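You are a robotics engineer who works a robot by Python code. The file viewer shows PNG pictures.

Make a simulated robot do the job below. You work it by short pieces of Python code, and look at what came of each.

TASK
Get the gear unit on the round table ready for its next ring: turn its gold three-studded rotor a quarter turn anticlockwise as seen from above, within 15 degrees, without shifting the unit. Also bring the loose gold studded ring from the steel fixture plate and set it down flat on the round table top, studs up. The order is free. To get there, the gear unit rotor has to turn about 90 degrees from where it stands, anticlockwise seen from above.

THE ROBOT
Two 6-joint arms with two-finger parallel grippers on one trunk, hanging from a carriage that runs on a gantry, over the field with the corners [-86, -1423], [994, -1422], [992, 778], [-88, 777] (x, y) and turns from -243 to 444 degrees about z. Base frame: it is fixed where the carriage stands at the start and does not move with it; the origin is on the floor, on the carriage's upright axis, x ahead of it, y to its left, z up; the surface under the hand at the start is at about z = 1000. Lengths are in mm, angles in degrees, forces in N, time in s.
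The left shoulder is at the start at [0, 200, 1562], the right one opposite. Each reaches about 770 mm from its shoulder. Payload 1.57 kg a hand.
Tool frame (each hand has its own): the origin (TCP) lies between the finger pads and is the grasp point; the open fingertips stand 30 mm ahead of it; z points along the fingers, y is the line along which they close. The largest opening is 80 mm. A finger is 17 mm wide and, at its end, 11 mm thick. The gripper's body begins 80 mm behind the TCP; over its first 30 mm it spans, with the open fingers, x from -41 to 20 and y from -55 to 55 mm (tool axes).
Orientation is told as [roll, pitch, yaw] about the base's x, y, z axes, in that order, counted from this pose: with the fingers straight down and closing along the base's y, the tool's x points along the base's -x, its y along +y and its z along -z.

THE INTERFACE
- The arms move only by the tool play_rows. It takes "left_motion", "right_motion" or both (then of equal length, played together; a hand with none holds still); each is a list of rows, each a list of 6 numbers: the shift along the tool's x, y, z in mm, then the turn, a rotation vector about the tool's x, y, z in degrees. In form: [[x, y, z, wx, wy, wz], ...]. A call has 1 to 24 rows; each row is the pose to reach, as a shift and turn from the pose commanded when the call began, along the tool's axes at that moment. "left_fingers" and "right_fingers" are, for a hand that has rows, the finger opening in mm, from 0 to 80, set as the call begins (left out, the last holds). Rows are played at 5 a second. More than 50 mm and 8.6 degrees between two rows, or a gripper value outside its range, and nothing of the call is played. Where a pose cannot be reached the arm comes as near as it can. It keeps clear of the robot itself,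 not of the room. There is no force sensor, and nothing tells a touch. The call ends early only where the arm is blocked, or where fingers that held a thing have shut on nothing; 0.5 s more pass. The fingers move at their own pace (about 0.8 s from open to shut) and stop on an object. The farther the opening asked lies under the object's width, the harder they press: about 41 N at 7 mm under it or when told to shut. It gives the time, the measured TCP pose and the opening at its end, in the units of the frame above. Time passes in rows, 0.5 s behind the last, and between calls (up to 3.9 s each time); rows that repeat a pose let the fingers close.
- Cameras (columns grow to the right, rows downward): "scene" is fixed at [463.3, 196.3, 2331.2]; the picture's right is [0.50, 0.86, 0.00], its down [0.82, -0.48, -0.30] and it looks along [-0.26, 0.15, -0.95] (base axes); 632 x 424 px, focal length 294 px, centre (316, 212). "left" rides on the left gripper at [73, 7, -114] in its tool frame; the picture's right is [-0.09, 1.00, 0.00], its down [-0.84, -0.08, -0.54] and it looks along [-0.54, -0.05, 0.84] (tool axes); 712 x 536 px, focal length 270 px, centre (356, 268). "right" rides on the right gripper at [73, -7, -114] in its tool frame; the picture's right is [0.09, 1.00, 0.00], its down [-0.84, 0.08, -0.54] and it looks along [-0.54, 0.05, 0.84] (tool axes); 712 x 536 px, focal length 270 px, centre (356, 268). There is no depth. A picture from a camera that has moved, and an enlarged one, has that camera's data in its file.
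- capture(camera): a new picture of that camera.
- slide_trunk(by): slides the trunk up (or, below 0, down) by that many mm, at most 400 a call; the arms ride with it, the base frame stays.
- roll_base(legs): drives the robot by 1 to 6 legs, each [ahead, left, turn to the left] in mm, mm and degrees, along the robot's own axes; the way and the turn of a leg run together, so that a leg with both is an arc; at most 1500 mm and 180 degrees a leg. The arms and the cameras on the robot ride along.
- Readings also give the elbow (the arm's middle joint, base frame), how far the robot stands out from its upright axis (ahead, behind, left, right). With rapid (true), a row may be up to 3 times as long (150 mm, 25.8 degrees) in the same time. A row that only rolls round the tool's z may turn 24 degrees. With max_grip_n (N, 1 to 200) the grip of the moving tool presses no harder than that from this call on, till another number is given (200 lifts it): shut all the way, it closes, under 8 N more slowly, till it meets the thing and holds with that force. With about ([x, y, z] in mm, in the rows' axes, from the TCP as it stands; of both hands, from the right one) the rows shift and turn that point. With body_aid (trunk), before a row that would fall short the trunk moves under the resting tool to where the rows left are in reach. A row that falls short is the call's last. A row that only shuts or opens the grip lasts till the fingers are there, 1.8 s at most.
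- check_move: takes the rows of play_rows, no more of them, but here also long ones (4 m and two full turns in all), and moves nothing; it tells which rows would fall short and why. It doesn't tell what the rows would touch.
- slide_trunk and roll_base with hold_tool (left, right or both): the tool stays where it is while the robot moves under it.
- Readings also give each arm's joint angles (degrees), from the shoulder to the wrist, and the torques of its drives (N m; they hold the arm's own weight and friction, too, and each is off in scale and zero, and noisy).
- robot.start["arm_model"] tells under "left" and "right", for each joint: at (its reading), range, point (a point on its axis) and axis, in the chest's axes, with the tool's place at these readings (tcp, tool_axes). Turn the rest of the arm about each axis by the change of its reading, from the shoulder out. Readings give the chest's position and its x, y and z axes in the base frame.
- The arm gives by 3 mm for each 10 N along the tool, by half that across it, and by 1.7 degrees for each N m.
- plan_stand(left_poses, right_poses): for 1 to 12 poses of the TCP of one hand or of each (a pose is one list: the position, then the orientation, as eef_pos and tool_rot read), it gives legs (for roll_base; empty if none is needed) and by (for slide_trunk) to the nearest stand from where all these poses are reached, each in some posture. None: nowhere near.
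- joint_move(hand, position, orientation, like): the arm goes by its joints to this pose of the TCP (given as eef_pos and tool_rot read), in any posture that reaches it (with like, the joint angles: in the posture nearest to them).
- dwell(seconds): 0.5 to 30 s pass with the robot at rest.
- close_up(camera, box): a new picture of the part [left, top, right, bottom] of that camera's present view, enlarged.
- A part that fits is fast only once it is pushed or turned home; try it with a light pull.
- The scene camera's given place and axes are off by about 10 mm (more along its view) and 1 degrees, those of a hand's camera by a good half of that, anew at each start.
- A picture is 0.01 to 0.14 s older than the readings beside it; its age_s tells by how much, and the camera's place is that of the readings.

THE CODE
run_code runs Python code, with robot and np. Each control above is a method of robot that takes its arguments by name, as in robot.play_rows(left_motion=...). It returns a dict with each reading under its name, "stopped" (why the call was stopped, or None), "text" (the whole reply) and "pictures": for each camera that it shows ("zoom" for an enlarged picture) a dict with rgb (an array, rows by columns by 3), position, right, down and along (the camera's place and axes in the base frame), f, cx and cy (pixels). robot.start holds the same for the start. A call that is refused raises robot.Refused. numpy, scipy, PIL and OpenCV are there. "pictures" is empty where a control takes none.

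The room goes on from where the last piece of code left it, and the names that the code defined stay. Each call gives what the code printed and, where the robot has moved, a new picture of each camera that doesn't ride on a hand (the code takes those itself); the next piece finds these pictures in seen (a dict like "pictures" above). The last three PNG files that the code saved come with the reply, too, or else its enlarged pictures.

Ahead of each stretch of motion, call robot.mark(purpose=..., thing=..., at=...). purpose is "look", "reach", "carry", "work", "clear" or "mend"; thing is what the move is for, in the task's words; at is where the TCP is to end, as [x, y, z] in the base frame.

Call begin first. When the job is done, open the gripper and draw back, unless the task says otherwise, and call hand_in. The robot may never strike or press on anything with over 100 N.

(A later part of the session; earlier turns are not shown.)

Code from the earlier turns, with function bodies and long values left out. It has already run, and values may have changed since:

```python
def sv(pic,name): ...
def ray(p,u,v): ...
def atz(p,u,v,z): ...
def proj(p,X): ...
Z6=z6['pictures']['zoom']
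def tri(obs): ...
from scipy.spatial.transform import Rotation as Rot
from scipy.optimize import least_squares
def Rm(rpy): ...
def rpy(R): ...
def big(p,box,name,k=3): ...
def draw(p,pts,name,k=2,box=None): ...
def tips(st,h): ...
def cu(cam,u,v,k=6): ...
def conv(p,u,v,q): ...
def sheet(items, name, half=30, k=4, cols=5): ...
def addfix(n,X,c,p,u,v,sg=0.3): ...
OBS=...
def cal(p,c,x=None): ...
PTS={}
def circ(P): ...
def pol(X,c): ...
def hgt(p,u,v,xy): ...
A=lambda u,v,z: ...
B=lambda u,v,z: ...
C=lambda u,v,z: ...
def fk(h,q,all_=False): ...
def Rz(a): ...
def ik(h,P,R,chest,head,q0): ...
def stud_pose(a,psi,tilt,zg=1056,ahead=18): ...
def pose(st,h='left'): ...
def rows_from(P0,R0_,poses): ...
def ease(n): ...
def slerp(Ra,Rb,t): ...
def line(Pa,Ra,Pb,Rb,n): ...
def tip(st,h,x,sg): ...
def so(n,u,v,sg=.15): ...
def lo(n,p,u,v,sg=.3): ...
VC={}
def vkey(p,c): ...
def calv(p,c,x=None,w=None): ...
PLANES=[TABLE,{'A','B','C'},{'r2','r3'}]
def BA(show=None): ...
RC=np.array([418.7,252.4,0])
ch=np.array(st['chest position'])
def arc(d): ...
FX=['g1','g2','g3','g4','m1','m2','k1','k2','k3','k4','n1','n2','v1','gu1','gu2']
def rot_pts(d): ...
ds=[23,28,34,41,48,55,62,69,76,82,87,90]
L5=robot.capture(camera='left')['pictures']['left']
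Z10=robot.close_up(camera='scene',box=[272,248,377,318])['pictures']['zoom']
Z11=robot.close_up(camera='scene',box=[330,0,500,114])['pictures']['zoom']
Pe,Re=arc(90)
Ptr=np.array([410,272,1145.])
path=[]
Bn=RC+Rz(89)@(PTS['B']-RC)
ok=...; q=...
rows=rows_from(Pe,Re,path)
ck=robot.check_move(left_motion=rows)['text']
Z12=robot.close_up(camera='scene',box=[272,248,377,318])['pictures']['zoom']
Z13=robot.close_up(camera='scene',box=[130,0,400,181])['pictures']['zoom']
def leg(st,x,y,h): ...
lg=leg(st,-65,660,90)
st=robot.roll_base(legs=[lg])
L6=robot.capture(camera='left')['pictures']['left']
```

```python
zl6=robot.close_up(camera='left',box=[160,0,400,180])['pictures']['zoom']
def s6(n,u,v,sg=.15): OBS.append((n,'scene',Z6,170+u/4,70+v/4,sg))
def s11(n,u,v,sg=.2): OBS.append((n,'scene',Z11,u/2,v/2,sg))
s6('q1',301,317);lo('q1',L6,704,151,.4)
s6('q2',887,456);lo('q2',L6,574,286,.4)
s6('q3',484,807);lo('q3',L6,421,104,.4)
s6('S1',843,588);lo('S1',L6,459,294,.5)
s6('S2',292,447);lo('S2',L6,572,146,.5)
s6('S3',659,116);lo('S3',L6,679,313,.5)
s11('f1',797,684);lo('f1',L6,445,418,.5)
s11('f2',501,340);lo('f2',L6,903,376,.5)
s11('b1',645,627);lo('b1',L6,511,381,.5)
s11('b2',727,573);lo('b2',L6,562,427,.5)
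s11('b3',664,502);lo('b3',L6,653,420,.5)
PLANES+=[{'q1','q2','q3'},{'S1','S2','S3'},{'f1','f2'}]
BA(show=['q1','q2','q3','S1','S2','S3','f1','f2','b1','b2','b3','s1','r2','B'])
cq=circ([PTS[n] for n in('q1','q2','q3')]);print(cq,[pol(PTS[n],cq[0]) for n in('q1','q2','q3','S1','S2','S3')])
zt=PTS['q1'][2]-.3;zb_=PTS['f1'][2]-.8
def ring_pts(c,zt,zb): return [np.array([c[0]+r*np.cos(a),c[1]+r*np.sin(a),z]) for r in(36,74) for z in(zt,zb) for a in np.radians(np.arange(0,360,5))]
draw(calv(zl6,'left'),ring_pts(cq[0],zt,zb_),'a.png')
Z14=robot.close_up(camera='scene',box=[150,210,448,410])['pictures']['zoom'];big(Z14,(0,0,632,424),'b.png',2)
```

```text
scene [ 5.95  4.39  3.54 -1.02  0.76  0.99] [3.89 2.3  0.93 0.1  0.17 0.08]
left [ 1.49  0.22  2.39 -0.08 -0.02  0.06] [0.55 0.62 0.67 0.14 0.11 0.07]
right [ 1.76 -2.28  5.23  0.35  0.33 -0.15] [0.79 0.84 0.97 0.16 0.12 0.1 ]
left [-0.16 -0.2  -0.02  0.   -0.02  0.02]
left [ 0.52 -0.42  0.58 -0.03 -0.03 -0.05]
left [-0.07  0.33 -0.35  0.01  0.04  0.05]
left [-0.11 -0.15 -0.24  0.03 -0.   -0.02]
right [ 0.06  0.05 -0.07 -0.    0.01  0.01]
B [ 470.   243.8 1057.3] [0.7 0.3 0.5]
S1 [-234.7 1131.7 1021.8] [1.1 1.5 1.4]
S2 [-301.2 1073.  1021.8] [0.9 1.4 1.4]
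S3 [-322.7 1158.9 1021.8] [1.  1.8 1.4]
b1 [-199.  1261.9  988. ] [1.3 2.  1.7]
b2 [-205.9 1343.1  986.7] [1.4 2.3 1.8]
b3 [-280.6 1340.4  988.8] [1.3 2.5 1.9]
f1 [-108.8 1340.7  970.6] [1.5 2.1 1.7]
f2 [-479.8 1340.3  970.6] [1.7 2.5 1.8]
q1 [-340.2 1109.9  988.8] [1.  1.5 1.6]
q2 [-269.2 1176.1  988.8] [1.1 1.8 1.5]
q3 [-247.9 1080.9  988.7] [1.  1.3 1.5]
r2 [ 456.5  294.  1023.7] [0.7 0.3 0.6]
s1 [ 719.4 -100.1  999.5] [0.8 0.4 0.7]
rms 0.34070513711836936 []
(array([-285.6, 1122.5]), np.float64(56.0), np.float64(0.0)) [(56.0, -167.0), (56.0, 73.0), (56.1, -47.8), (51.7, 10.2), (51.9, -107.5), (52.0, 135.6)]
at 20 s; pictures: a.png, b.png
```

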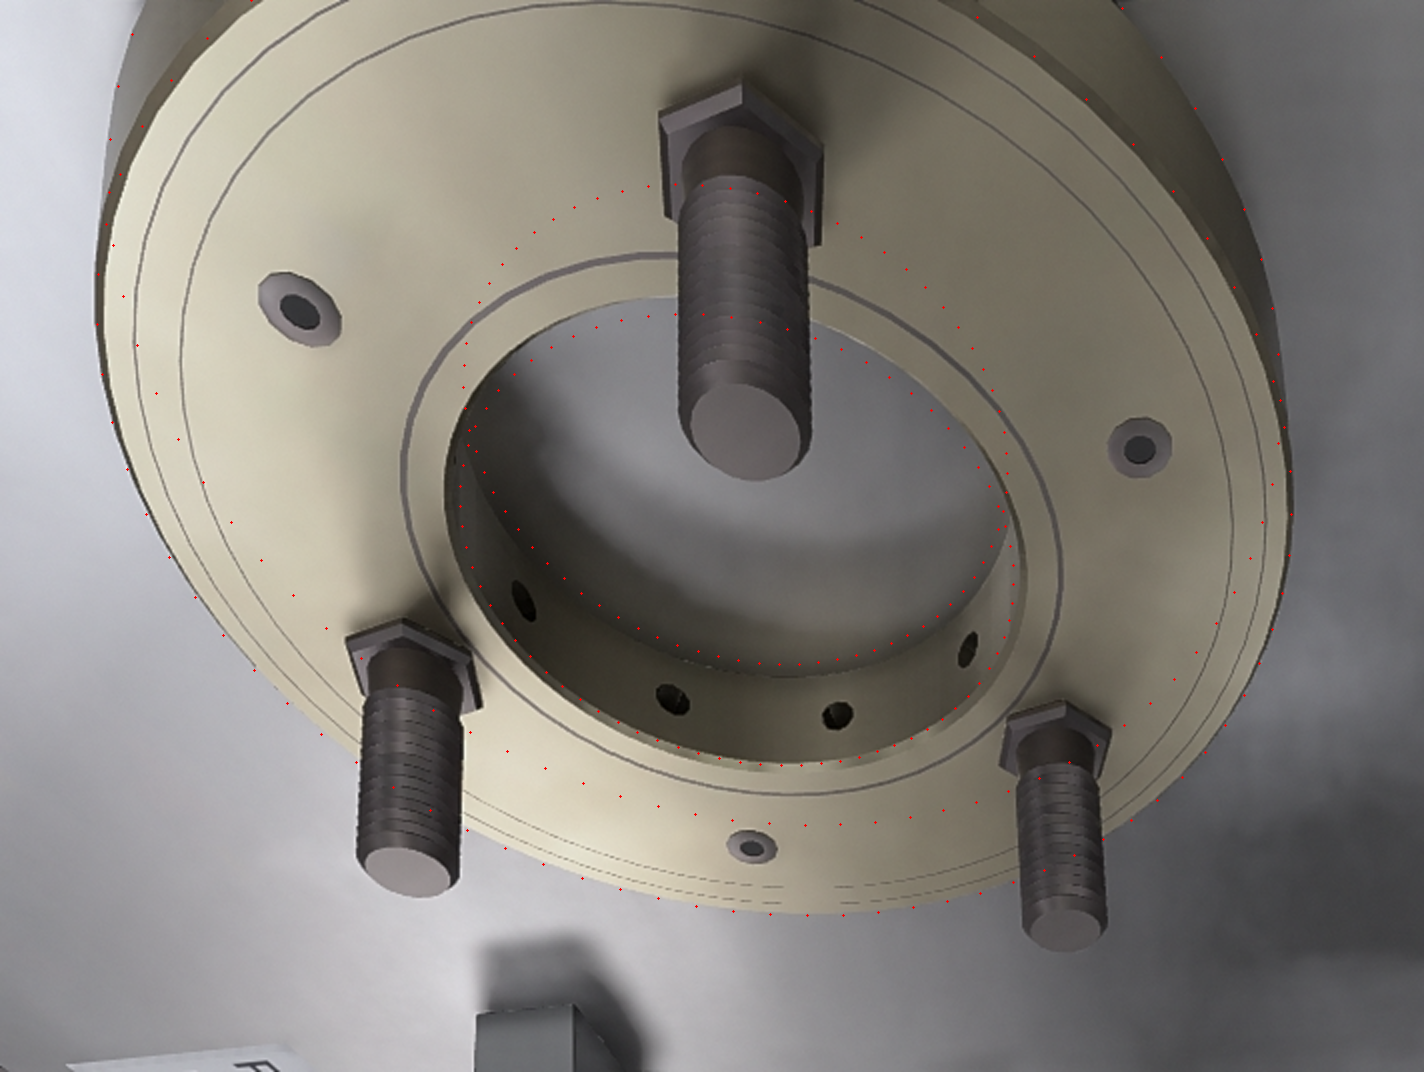

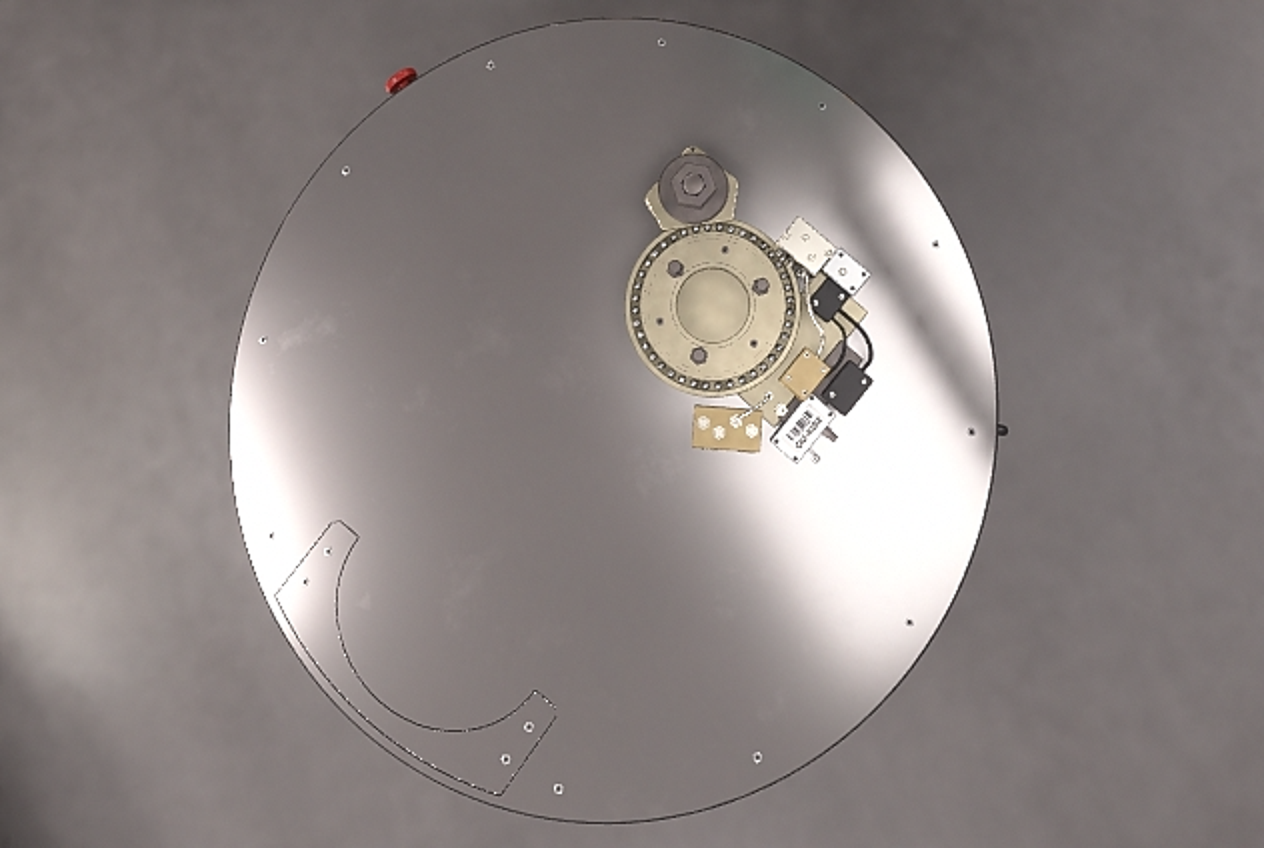

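```python
QC=np.array([*cq[0],0.]);T2=30
def ring_grasp(c,ang,zlow,tilt=T2):
    psi=ang-90;R=Rm([0,-tilt,psi])
    G=np.array([c[0],c[1],zlow])+Rz(ang)@[55.4,0,0]+Rz(psi)@[-2.5,0,0]
    return G-R@np.array([8.5,0,30]),R
Pq,Rq=ring_grasp(QC,180,973);print(Pq)
P0,R0_=pose(st);ch=np.array(st['chest position'])
Pp=Pq+[0,-4,42]
path=line(P0,R0_,Pp,Rq,7)
q=st['left_joint angles'];ok=True
for P,R in path+[(Pq,Rq),(Pq+[0,0,60],Rq),(Pq+[0,0,80],Rq),(Pq+[0,0,100],Rq)]:
    q,e,mg=ik('left',P,R,ch,90,q);print(P.round(0),q.round(0),round(e,1),round(mg,1))
ck=robot.check_move(left_motion=rows_from(P0,R0_,path+[(Pq,Rq)]))['text'];print(ck)
```

```text
[-341.         1112.36121593 1003.23076211]
[-334. 1074. 1140.] [ 15.  -1.   0.  92.  14. -49. -20.] 0.0 5.9
[-335. 1079. 1126.] [ 15.   2.   0.  87.  13. -49. -20.] 0.0 6.4
[-336. 1086. 1106.] [ 14.   5.   0.  80.  12. -48. -19.] 0.0 7.5
[-338. 1094. 1085.] [ 14.  10.   0.  70.  11. -46. -19.] 0.0 9.4
[-339. 1101. 1065.] [ 13.  15.   0.  60.  11. -43. -19.] 0.0 12.2
[-341. 1106. 1051.] [ 13.  19.   0.  50.  10. -40. -19.] 0.0 15.3
[-341. 1108. 1045.] [ 13.  21.   0.  46.  10. -38. -19.] 0.0 17.0
[-341. 1112. 1003.] [ 12.  32.   0.  14.  19. -17. -29.] 14.8 12.4
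[-341. 1112. 1063.] [ 13.  20.   0.  53.   9. -44. -18.] 0.0 11.1
[-341. 1112. 1083.] [ 13.  18.   0.  62.   8. -50. -16.] 0.0 4.7
[-341. 1112. 1103.] [ 13.  16.   0.  69.   8. -56. -15.] 0.0 -0.9
left hand would fall short: row 8 (row 8: the arm is stretched; short by 17.0 mm and 0.0 degrees; the last pose is in reach with the trunk moved by -50.0 mm; with body_aid the robot looks for a place from which the rows are in reach)
at 20 s; pictures: scene
```

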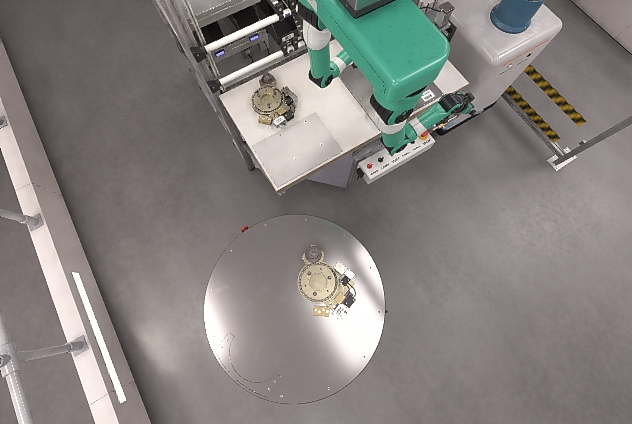

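```python
robot.mark(purpose='reach',thing='loose gold studded ring on the steel fixture plate',at=Pq.round(0).tolist())
st=robot.slide_trunk(by=-40);print(st['stopped'],st['left_eef_pos'],st['chest position'])
P0,R0_=pose(st);ch=np.array(st['chest position'])
Pp=Pq+[0,-3,36]
path=line(P0,R0_,Pp,Rq,6)
ck=robot.check_move(left_motion=rows_from(P0,R0_,path+[(Pq,Rq)]))['text'];print(ck)
assert 'fall short' not in ck
st=robot.play_rows(left_motion=rows_from(P0,R0_,path),left_fingers=58,max_grip_n=200);print(Pp,st['text']);st7=st
L7=robot.capture(camera='left')['pictures']['left']
def ring_pts(c,zt,zb): return [np.array([c[0]+r*np.cos(a),c[1]+r*np.sin(a),z]) for r in(37.5,74) for z in(zt,zb) for a in np.radians(np.arange(0,360,5))]
draw(cal(L7,'left'),ring_pts(QC,zt,zb_)+[PTS[n] for n in('q1','q2','q3','S1','S2','S3')],'a.png')
```

```text
None [-333.7, 1070.9, 1105.8] [-63.5, 659.2, 1592.5]
every row is in reach
[-341.         1109.36121593 1039.23076211] t: 22.5
left_eef_pos: [-340.5, 1107.9, 1039.0]
left_tool_rot: [-0.1, -30.1, 90.0]
left_finger_gap: 57.8
left_joint angles: [13.2, 16.9, 0.0, 61.8, 8.7, -49.5, -16.9]
left_joint torques: [-0.36, 8.92, -0.49, 4.25, 0.36, 0.5, 0.04]
left_elbow: [-288.3, 778.6, 1312.9]
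right_eef_pos: [139.0, 1178.0, 1230.7]
right_tool_rot: [0.0, -57.3, 89.8]
right_finger_gap: 80.1
right_joint angles: [0.0, 12.4, 0.0, 97.6, 0.0, -52.7, 0.0]
right_joint torques: [-0.08, 9.05, 0.17, 5.17, 0.11, 0.92, -0.05]
right_elbow: [134.9, 758.0, 1302.9]
left joints allow a turn about the tool's z of: [150.0, -190.0]
trunk travel left (down, up): [-592.0, 44.0]
robot x, y, heading: [-59.2, 659.5, 90.0]
stands out: [549.0, 94.0, 322.0, 263.0]
chest position: [-63.5, 659.2, 1592.4]
chest axes: [[0.0041, 1.0, -0.0001], [-1.0, 0.0041, 0.0], [0.0, 0.0001, 1.0]]
at 22 s; pictures: scene, a.png
```

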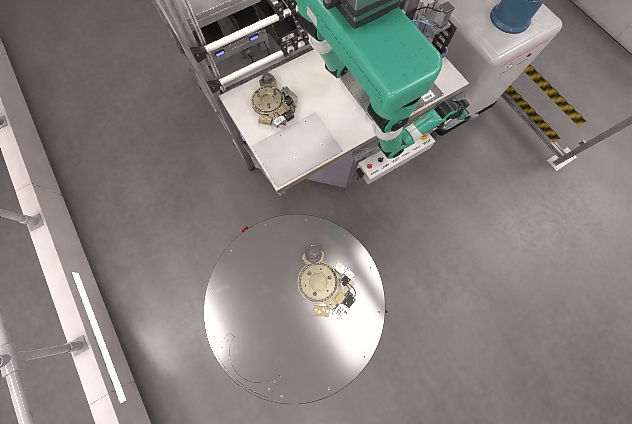

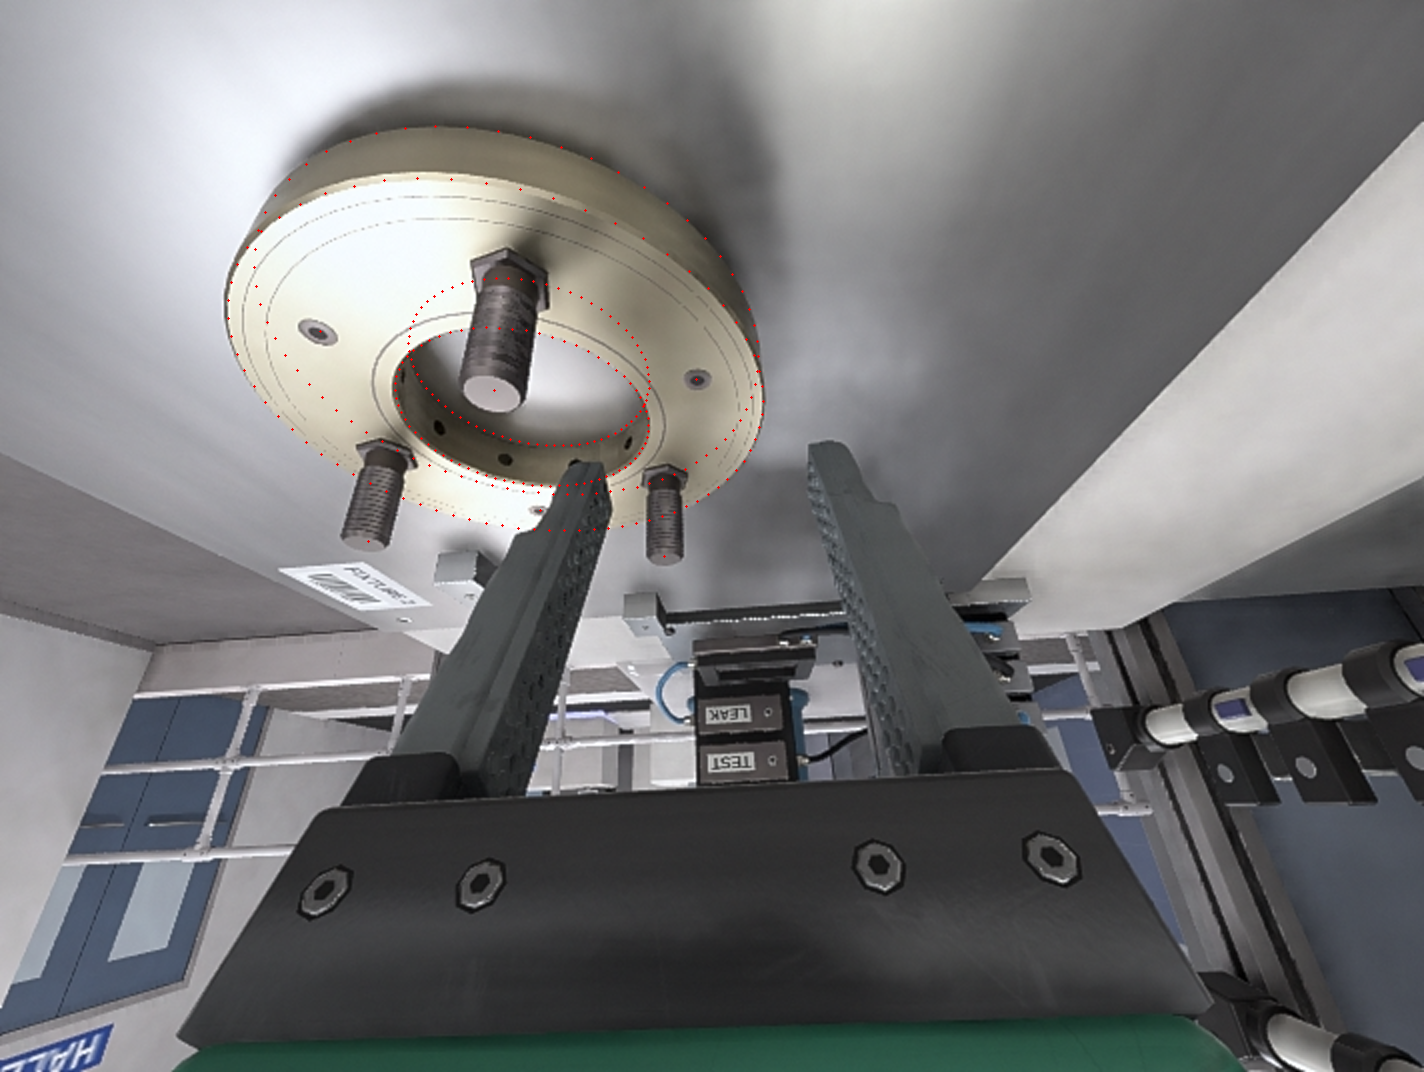

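```python
for n,u,v in [('q1',697,380),('q3',318,332),('S1',365,542),('S2',494,394),('S3',665,557),('b1',469,596),('b3',645,627),('f1',404,620)]: lo(n,L7,u,v,.5)
BA(show=['q1','q2','q3','S1','S2','S3','f1','s1'])
cq=circ([PTS[n] for n in('q1','q2','q3')]);QC=np.array([*cq[0],0.]);zt=PTS['q1'][2]-.3
Pq,Rq=ring_grasp(QC,180,zt-15.3)
P0,R0_=pose(st);P0=P0+VC[vkey(L7,'left')][:3]
print(Pq,P0)
assert abs(zt-988.4)<2.5
st=robot.play_rows(left_motion=rows_from(P0,R0_,line(P0,R0_,Pq,Rq,5)));print(st['stopped'],st['left_eef_pos'],st['left_tool_rot'],st['left_joint torques'])
if st['stopped'] is None and np.linalg.norm(pose(st)[0]-Pq)<3.5:
    st=robot.play_rows(left_motion=[[0]*6],left_fingers=0);print(st['text'])
st8=st
L8=robot.capture(camera='left')['pictures']['left']
draw(cal(L8,'left'),ring_pts(QC,zt,zb_)+[PTS[n] for n in('q1','q2','q3','S1','S2','S3')],'a.png')
```

```text
scene [ 6.95  4.79  3.36 -1.    0.71  1.  ] [3.77 2.24 0.87 0.09 0.16 0.08]
left [ 1.48  0.14  2.32 -0.12 -0.02  0.04] [0.54 0.61 0.67 0.14 0.1  0.07]
right [ 1.73 -2.36  5.2   0.32  0.34 -0.15] [0.78 0.84 0.96 0.16 0.12 0.1 ]
left [ 0.15 -0.01 -0.41  0.05  0.01  0.06]
left [-0.25 -0.2   0.36 -0.02 -0.02 -0.02]
left [ 0.52 -0.4   0.57 -0.03 -0.02 -0.06]
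left [-0.14  0.36 -0.37  0.01  0.05  0.05]
left [-0.14 -0.12 -0.22  0.04  0.   -0.02]
right [ 0.06  0.05 -0.07 -0.    0.01  0.01]
S1 [-234.4 1131.3 1022.2] [1.  1.3 1.1]
S2 [-301.2 1073.  1022.2] [0.7 1.1 1.1]
S3 [-322.9 1158.7 1022.2] [0.8 1.5 1.1]
f1 [-108.6 1340.1  971.1] [1.3 1.8 1.4]
q1 [-340.2 1109.8  989.3] [0.7 1.3 1.3]
q2 [-269.1 1175.8  989.3] [0.9 1.5 1.2]
q3 [-247.9 1080.7  989.3] [0.9 1.1 1.2]
s1 [ 719.3 -100.1  999.7] [0.7 0.4 0.6]
rms 0.3798470777638915 []
[-341.         1112.06121593 1003.90458914] [-340.35059239 1107.88537737 1038.588654  ]
None [-341.5, 1114.3, 1004.4] [-0.2, -30.1, 90.0] [-1.41, 9.55, -0.42, 3.98, 0.16, 0.45, 0.1]
t: 25.0
left_eef_pos: [-341.2, 1111.9, 1004.1]
left_tool_rot: [0.1, -29.7, 89.6]
left_finger_gap: 38.1
left_joint angles: [13.2, 22.9, 0.0, 42.7, 11.1, -37.0, -20.7]
left_joint torques: [-0.05, 11.37, -0.54, 5.28, 0.36, 1.27, 0.18]
left_elbow: [-297.5, 807.3, 1326.5]
right_eef_pos: [139.2, 1177.7, 1230.6]
right_tool_rot: [0.0, -57.3, 89.8]
right_finger_gap: 80.1
right_joint angles: [0.0, 12.4, 0.0, 97.6, 0.0, -52.7, 0.0]
right_joint torques: [-0.11, 8.45, 0.23, 5.04, 0.05, 0.94, -0.03]
right_elbow: [134.9, 758.0, 1302.9]
left joints allow a turn about the tool's z of: [150.0, -190.0]
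trunk travel left (down, up): [-592.0, 44.0]
robot x, y, heading: [-59.2, 659.5, 90.0]
stands out: [549.0, 94.0, 325.0, 263.0]
chest position: [-63.4, 658.9, 1592.4]
chest axes: [[0.0041, 1.0, -0.0004], [-1.0, 0.0041, -0.0002], [-0.0002, 0.0004, 1.0]]
at 25 s; pictures: scene, a.png
```

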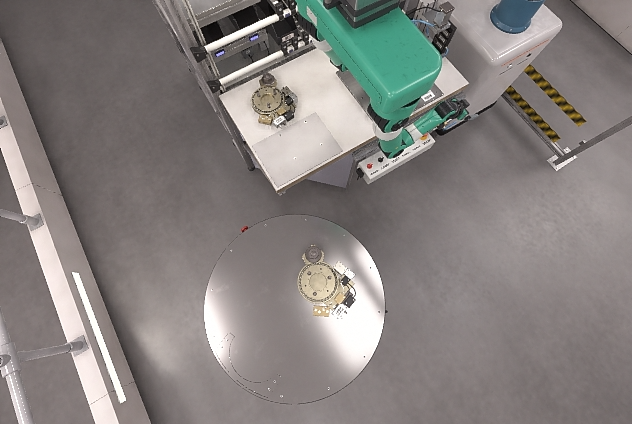

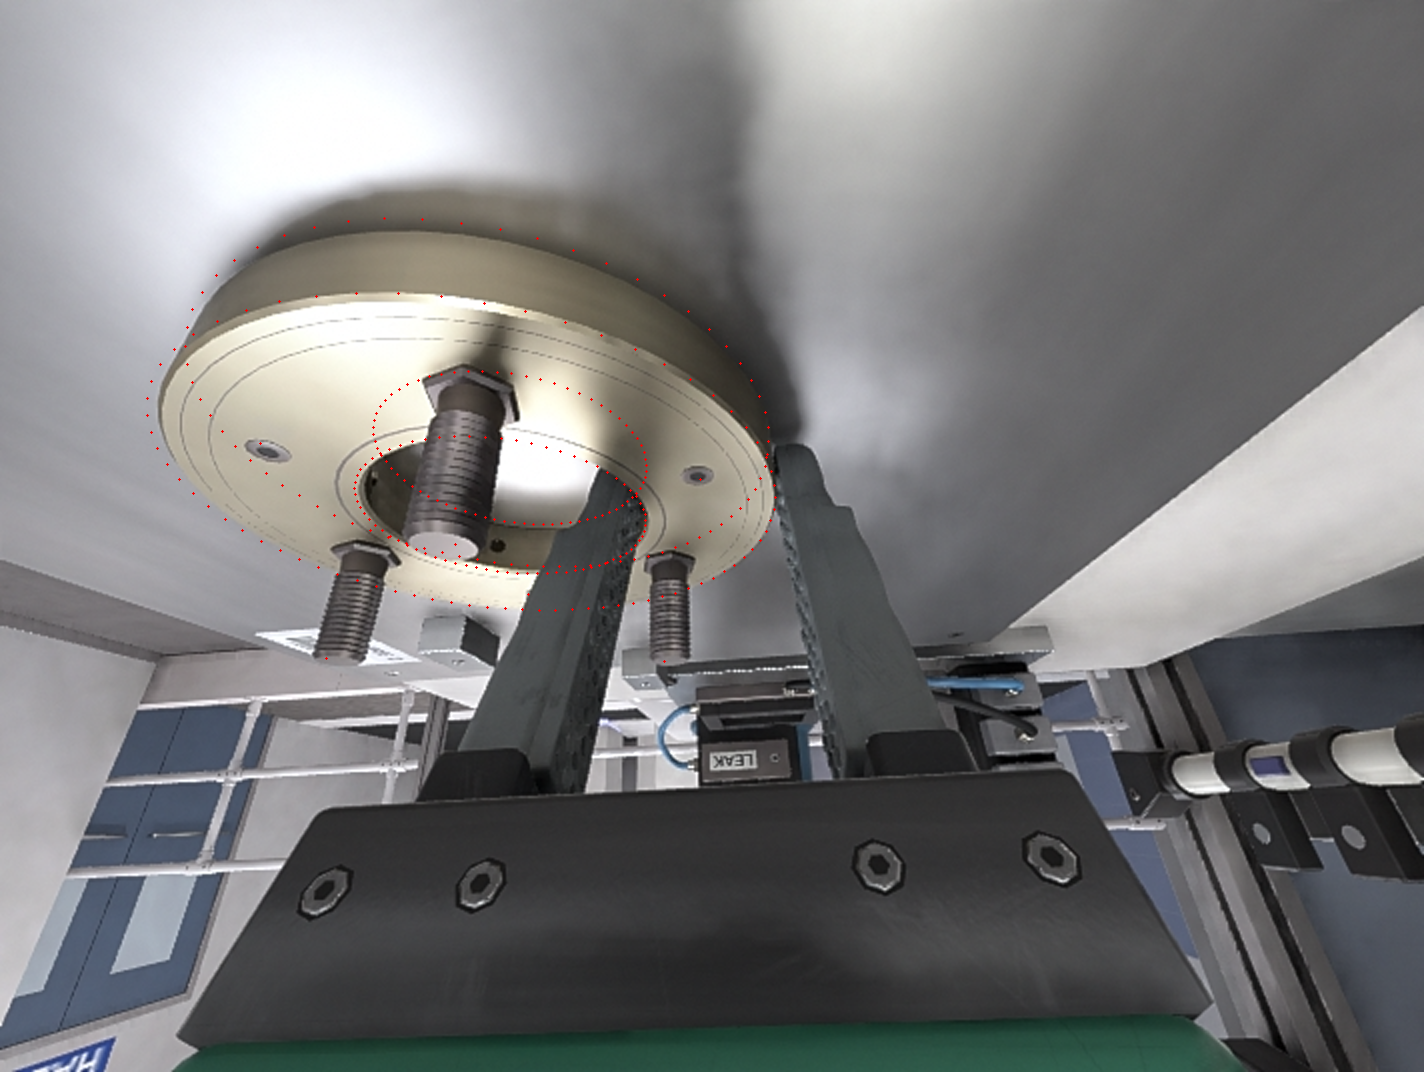

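```python
c14=cal(Z14,'scene')
tc=circ([atz(c14,u/2,v/2,999) for u,v in [(620,18),(998,420),(610,823),(229,430)]]);print('table',tc,'nut ear',atz(c14,692/2,148/2,1010),'plate',atz(c14,358/2,537/2,999))
PL=np.array([300,20.])
Ppl,_=ring_grasp(PL,180,1002)
robot.mark(purpose='carry',thing='loose gold studded ring, to the round table top',at=Ppl.round(0).tolist())
Pl=Pq+[0,0,42]
rows=rows_from(Pq,Rq,line(Pq,Rq,Pl,Rq,6))
ck=robot.check_move(left_motion=rows)['text'];print(ck);assert 'fall short' not in ck
st=robot.play_rows(left_motion=rows);print(st['text']);st9=st
L9=robot.capture(camera='left')['pictures']['left']
draw(cal(L9,'left'),[X+[0,0,42] for X in ring_pts(QC,zt,zb_)+[PTS[n] for n in('q1','q2','q3','S1','S2','S3')]],'a.png')
```

```text
table (array([434.6, 126.4]), np.float64(389.5), np.float64(0.24)) nut ear [ 268.05384017  318.84329547 1010.        ] plate [ 426.45439956 -161.23352814  999.        ]
every row is in reach
t: 26.6
left_eef_pos: [-341.3, 1114.8, 1041.7]
left_tool_rot: [1.2, -29.8, 89.6]
left_finger_gap: 39.8
left_joint angles: [12.5, 18.0, 0.0, 61.2, 6.7, -49.8, -15.4]
left_joint torques: [-0.67, 15.74, -0.37, 9.2, 1.23, 1.72, 0.23]
left_elbow: [-289.2, 781.3, 1314.4]
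right_eef_pos: [137.9, 1177.3, 1232.3]
right_tool_rot: [0.0, -57.2, 89.8]
right_finger_gap: 80.1
right_joint angles: [0.0, 12.4, 0.0, 97.7, 0.0, -52.8, 0.0]
right_joint torques: [-0.03, 8.34, 0.23, 5.03, 0.04, 1.01, -0.03]
right_elbow: [134.9, 758.0, 1302.9]
left joints allow a turn about the tool's z of: [150.0, -190.0]
trunk travel left (down, up): [-592.0, 44.0]
robot x, y, heading: [-59.2, 659.5, 90.0]
stands out: [549.0, 94.0, 319.0, 263.0]
chest position: [-63.3, 658.8, 1592.5]
chest axes: [[0.0041, 1.0, -0.0006], [-1.0, 0.0041, -0.0003], [-0.0003, 0.0006, 1.0]]
at 27 s; pictures: scene, a.png
```

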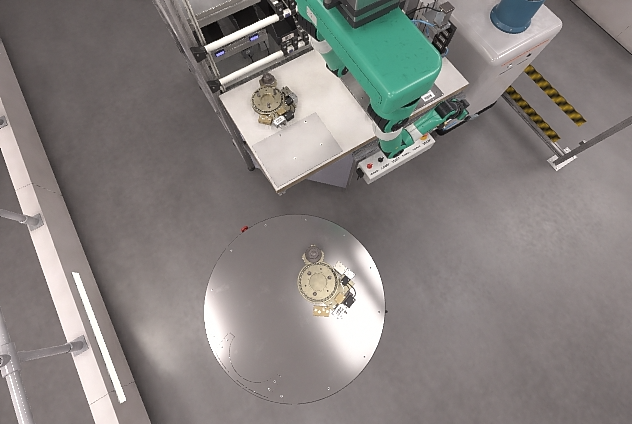

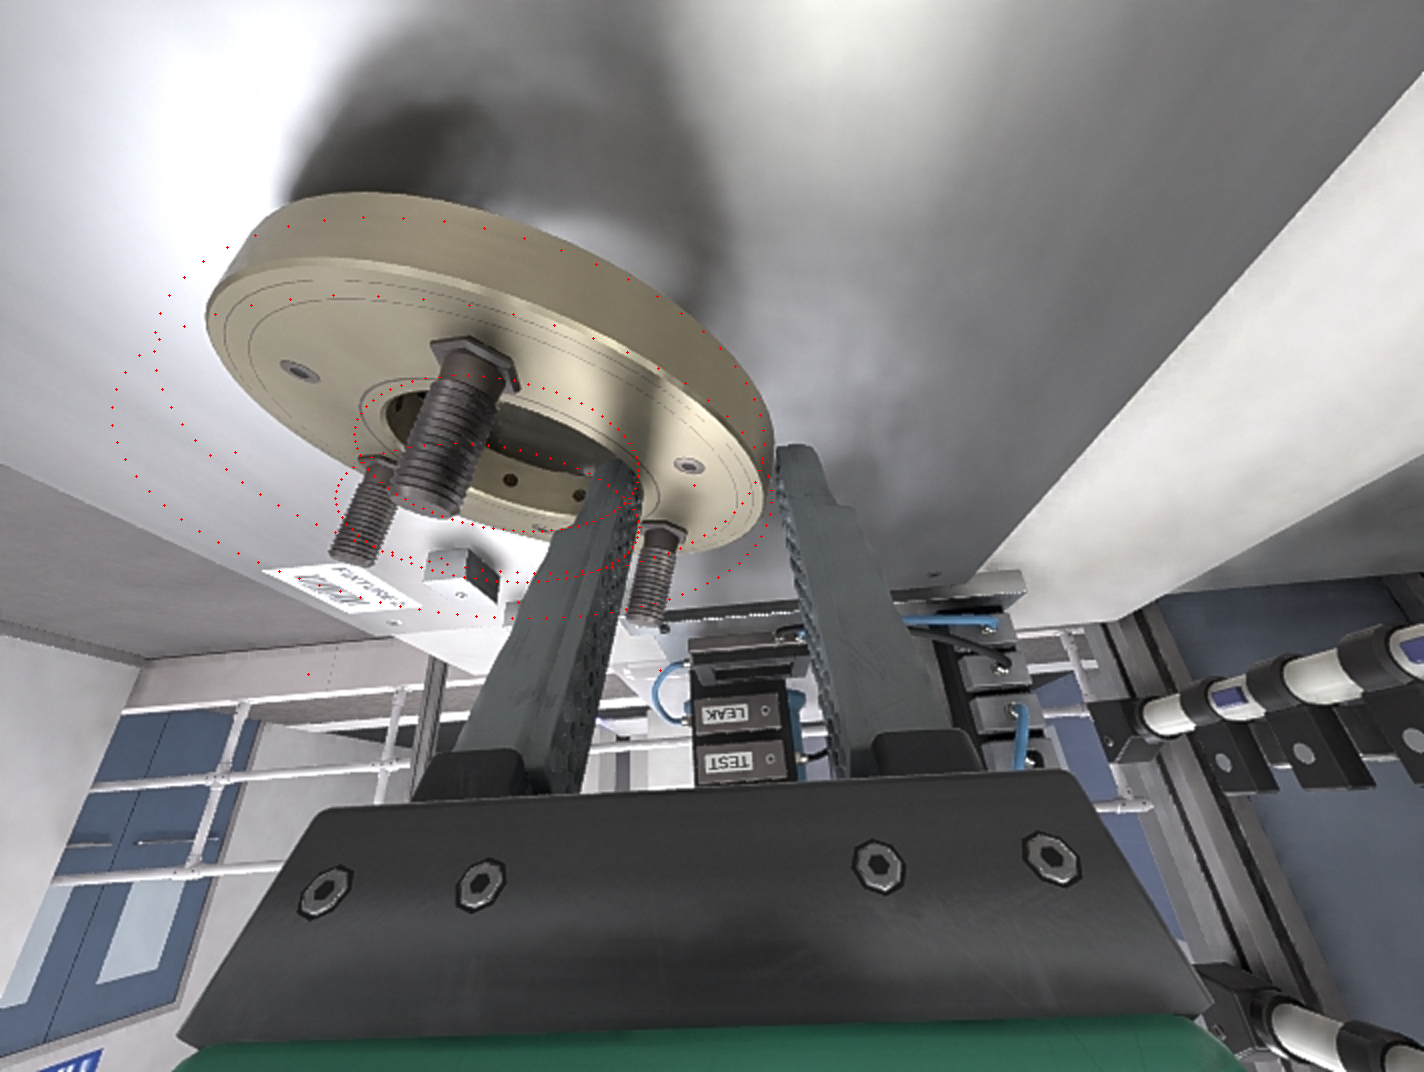

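```python
RM={n:PTS[n]-np.array([QC[0],QC[1],zt]) for n in('q1','q2','q3','S1','S2','S3')}
def fit_ring(p,obs,c0):
    pc=cal(p,'left')
    def f(x):
        R=Rot.from_rotvec(x[3:],degrees=True).as_matrix()
        return np.concatenate([proj(pc,x[:3]+R@RM[n])-np.array([u,v])/2 for n,u,v in obs])
    so_=least_squares(f,np.r_[c0,0,0,0]);x=so_.x;R=Rot.from_rotvec(x[3:],degrees=True).as_matrix()
    pts=np.array([x[:3]+R@X for X in ring_pts([0,0],0,-18.3)])
    print('centre',x[:3].round(1),'rot',x[3:].round(1),'res',np.abs(so_.fun).max().round(1),'lowest',pts[pts[:,2].argmin()].round(1))
    return x[:3],R,pts
f8=fit_ring(L8,[('q1',697,475),('q3',268,450),('S1',338,660),('S2',443,545),('S3',671,661)],[*QC[:2],zt])
f9=fit_ring(L9,[('q1',689,465),('q3',300,372),('q2',541,528),('S1',352,560),('S2',424,503),('S3',644,622)],[*QC[:2],zt+30])
for f_,s_ in((f8,st8),(f9,st9)):
    print([(f_[1].T@(tip(s_,'left',x,sg)-f_[0])).round(1) for sg in(-1,1) for x in(8.5,-8.5)])
zl9=robot.close_up(camera='left',box=[90,70,450,341])['pictures']['zoom'];draw(cal(zl9,'left'),f9[2],'a.png')
R9=robot.capture(camera='right')['pictures']['right'];sv(R9,'b.png')
```

```text
centre [-286.  1123.6  988.8] rot [0.4 0.3 3. ] res 0.8 lowest [-240.5 1065.4  969.9]
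centre [-286.7 1127.5 1007.6] rot [-5.4 14.4  2.7] res 1.0 lowest [-225.3 1153.3  970.4]
[array([-35.8,  -2.6, -15.2]), array([-35. ,  12.2,  -6.8]), array([-74.8,  -0.3, -15.3]), array([-74. ,  14.5,  -7. ])]
[array([-34.7,  -3.4,  -5.7]), array([-36.3,  10.5,   3.9]), array([-74.4,  -1.3, -15. ]), array([-75.9,  12.7,  -5.4])]
at 27 s; pictures: a.png, b.png
```

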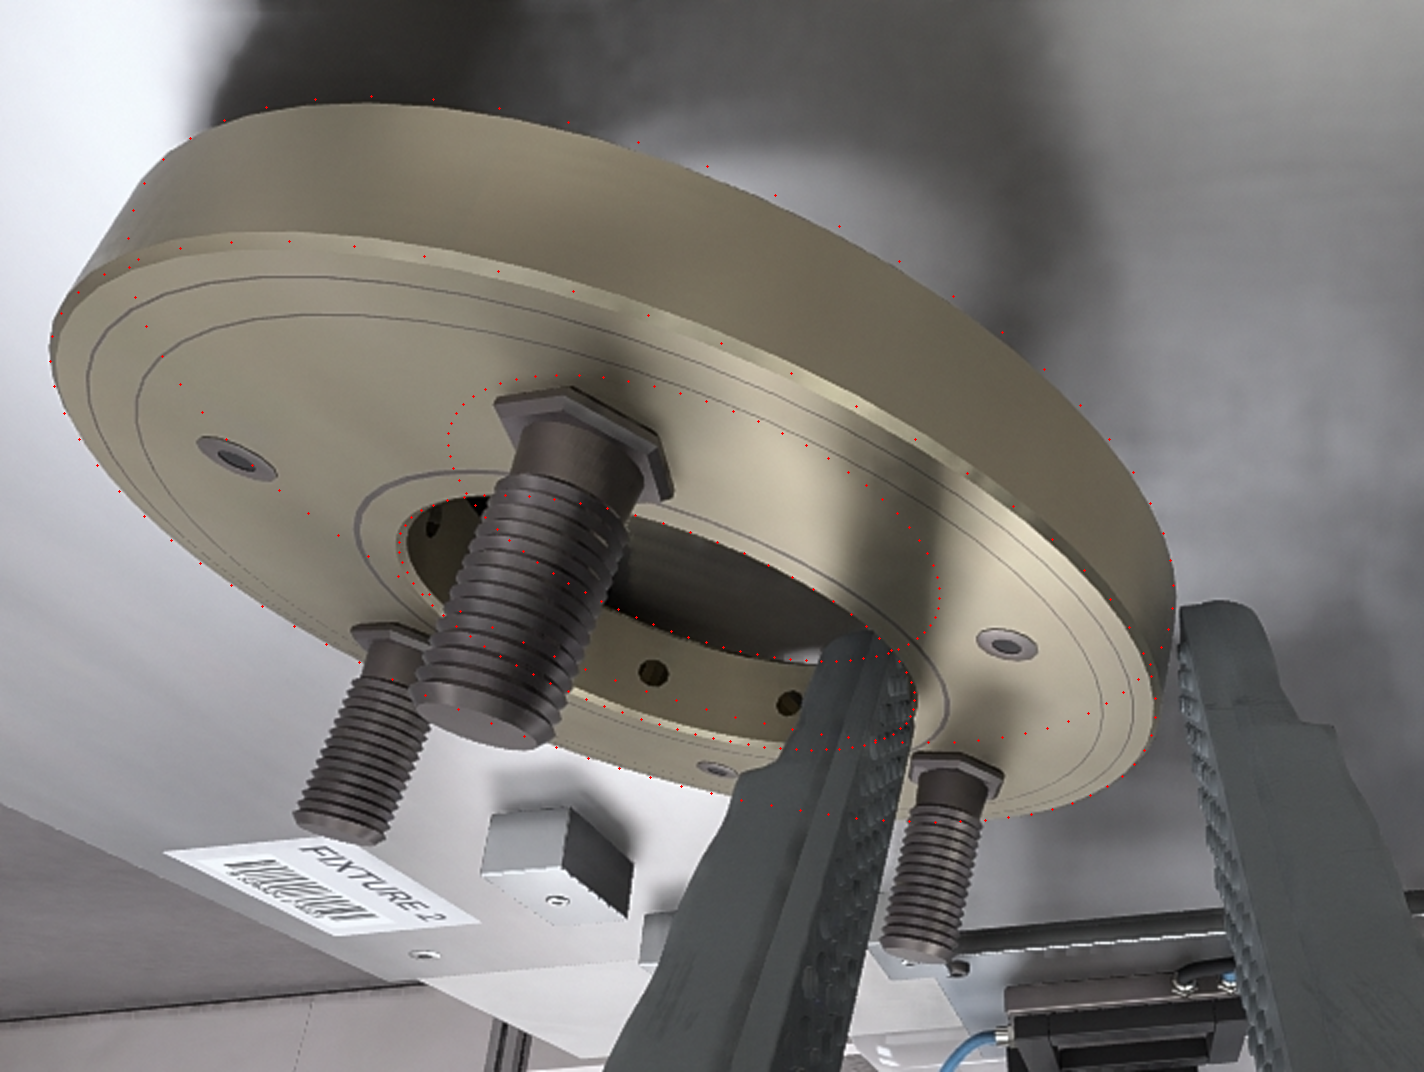

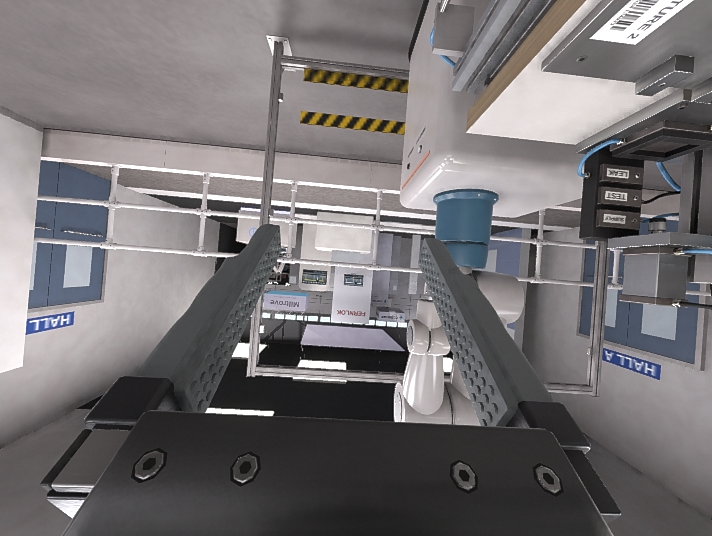

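```python
robot.mark(purpose='mend',thing='loose gold studded ring, set flat again after it tilted in one hand',at=Pq.round(0).tolist())
Pd=Pq+[0,1,0.3]
st=robot.play_rows(left_motion=rows_from(Pl,Rq,line(Pl,Rq,Pd,Rq,7)));print(st['text']);st10=st
L10=robot.capture(camera='left')['pictures']['left']
draw(cal(L10,'left'),f8[2],'a.png')
```

```text
t: 27.5
left_eef_pos: [-341.2, 1115.0, 1040.8]
left_tool_rot: [0.2, -30.1, 89.9]
left_finger_gap: 0.0
left_joint angles: [12.9, 18.1, 0.0, 60.4, 8.1, -49.2, -16.4]
left_joint torques: [-1.39, 9.69, -0.19, 4.36, 0.14, 0.56, 0.1]
left_elbow: [-291.1, 784.0, 1314.6]
right_eef_pos: [136.8, 1179.3, 1231.4]
right_tool_rot: [0.0, -57.3, 89.7]
right_finger_gap: 80.1
right_joint angles: [0.0, 12.4, 0.0, 97.6, 0.0, -52.7, 0.0]
right_joint torques: [-0.1, 8.81, 0.31, 5.26, 0.07, 0.91, -0.01]
right_elbow: [134.9, 758.0, 1302.9]
left joints allow a turn about the tool's z of: [150.0, -190.0]
trunk travel left (down, up): [-592.0, 44.0]
robot x, y, heading: [-59.2, 659.5, 90.0]
stands out: [549.0, 94.0, 321.0, 263.0]
chest position: [-63.5, 659.2, 1592.5]
chest axes: [[0.0041, 1.0, 0.0], [-1.0, 0.0041, 0.0], [0.0, 0.0, 1.0]]
stopped in row 2 (left hand): the held thing left the tool; the commanded pose is now the measured one
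at 28 s; pictures: scene, a.png
```

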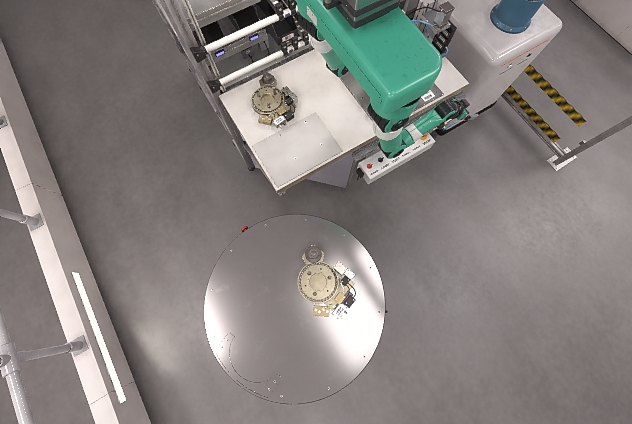

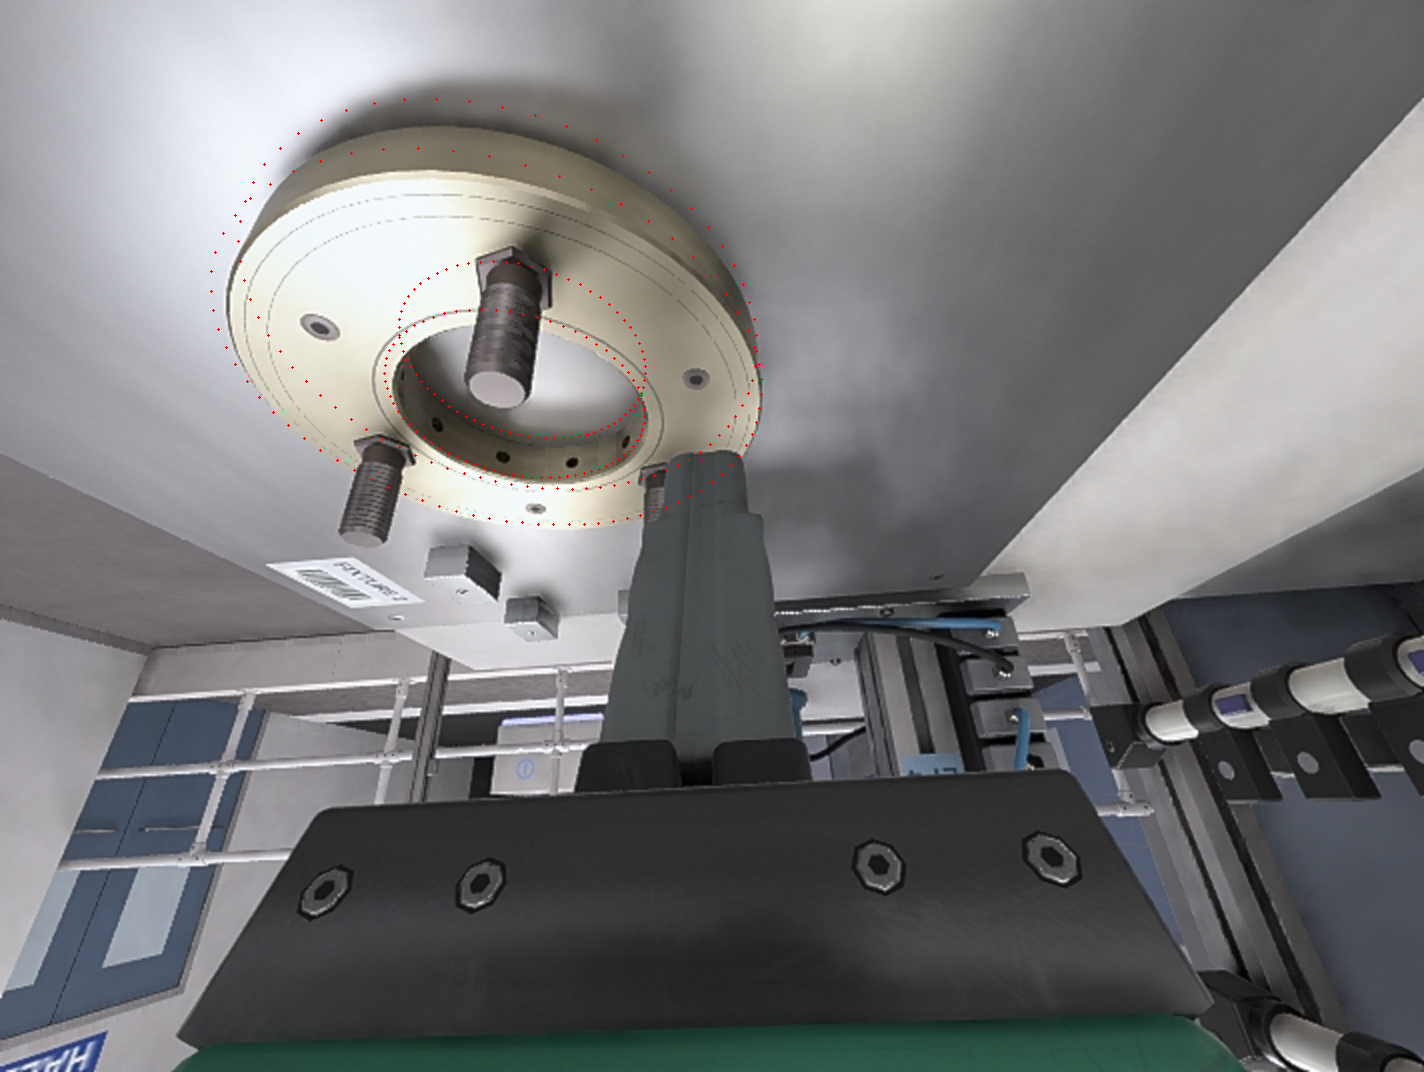

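```python
f10=fit_ring(L10,[('q1',696,379),('q3',320,327),('q2',536,509),('S1',363,538),('S2',499,390)],[*QC[:2],zt])
QC2=f10[0].copy();QR=Rz(Rot.from_matrix(f10[1]).as_rotvec(degrees=True)[2])
Sw={n:QC2+QR@RM[n] for n in RM};print({n:(Sw[n].round(1).tolist(),pol(Sw[n],QC2)) for n in Sw})
def stud_grasp(X,psi,zlow,tilt=30):
    R=Rm([0,-tilt,psi]);G=np.array([X[0],X[1],zlow])+Rz(psi)@[-2.0,0,0]
    return G-R@np.array([8.5,0,30]),R
for bx,by,h,angL,psiR in [(-55,740,115,189,140),(-55,745,117,189,140),(-55,750,118,184,138)]:
    print(bx,by,h)
    PLg,RLg=ring_grasp(QC2,angL,973.5);PRg,RRg=stud_grasp(Sw['S1'],psiR,994)
    for dz,cz in [(0,1592),(35,1592),(45,1592),(75,1632),(29,1632)]:
        a=ik('left',PLg+[0,0,dz],RLg,np.array([bx,by,cz]),h,st['left_joint angles']);b=ik('right',PRg+[0,0,dz],RRg,np.array([bx,by,cz]),h,[20,18,0,60,0,-49,0])
        print('  ',dz,cz,a[0].round(0),round(a[1]),round(a[2]),b[0].round(0),round(b[1]),round(b[2]))
```

```text
centre [-285.9 1128.2  989.2] rot [-0.   0.1 -1.1] res 0.2 lowest [-212.1 1133.2  970.9]
{'q1': ([-340.8, 1116.8, 989.5], (56.0, -168.3)), 'q2': ([-268.4, 1181.4, 989.5], (56.1, 71.8)), 'q3': ([-249.0, 1086.0, 989.5], (56.1, -48.8)), 'S1': ([-234.6, 1136.3, 1022.5], (52.0, 9.0)), 'S2': ([-302.5, 1079.3, 1022.5], (51.6, -108.7)), 'S3': ([-322.5, 1165.3, 1022.4], (52.2, 134.5))}
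-55 740 115
   0 1592 [-11.  24.   0.  40.   4. -35.  -8.] 0 20 [-24.  21.   0.  51.   1. -43.  -2.] 0 12
   35 1592 [-11.  19.   0.  58.   3. -48.  -7.] 0 7 [-24.  18.   0.  66.   1. -53.  -1.] 0 2
   45 1592 [-11.  18.   0.  62.   3. -51.  -6.] 0 4 [-24.  17.   0.  69.   1. -56.  -1.] 0 -1
   75 1632 [-11.  19.   0.  58.   3. -48.  -7.] 0 7 [-24.  18.   0.  66.   1. -53.  -1.] 0 2
   29 1632 [-11.  28.   0.  30.   5. -28.  -9.] 0 27 [-24.  23.   0.  45.   1. -38.  -2.] 0 17
-55 745 117
   0 1592 [-13.  25.   0.  39.   5. -34.  -9.] 0 21 [-23.  19.   0.  56.   0. -44.  -0.] 0 11
   35 1592 [-13.  20.   0.  58.   4. -47.  -7.] 0 8 [-23.  16.   0.  69.   0. -55.  -0.] 0 0
   45 1592 [-13.  19.   0.  62.   4. -51.  -7.] 0 4 [-23.  15.   0.  72.   0. -57.  -0.] 0 -2
   75 1632 [-13.  20.   0.  58.   4. -47.  -7.] 0 8 [-23.  16.   0.  69.   0. -55.  -0.] 0 0
   29 1632 [-13.  29.   0.  28.   6. -27. -10.] 0 26 [-23.  20.   0.  50.   0. -40.  -0.] 0 15
-55 750 118
   0 1592 [-12.  27.   0.  35.  11. -33. -20.] 0 22 [-23.  17.   0.  58.  -2. -45.   5.] 0 10
   35 1592 [-12.  21.   0.  56.   8. -47. -16.] 0 8 [-23.  14.   0.  71.  -2. -55.   4.] 0 0
   45 1592 [-12.  20.   0.  60.   8. -50. -16.] 0 5 [-23.  14.   0.  74.  -2. -58.   4.] 0 -3
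   75 1632 [-12.  21.   0.  56.   8. -47. -16.] 0 8 [-23.  14.   0.  71.  -2. -55.   4.] 0 0
   29 1632 [-12.  33.   0.  20.  15. -24. -25.] 0 18 [-23.  18.   0.  53.  -3. -41.   5.] 0 14
at 28 s; pictures: none, as the robot has not moved
```

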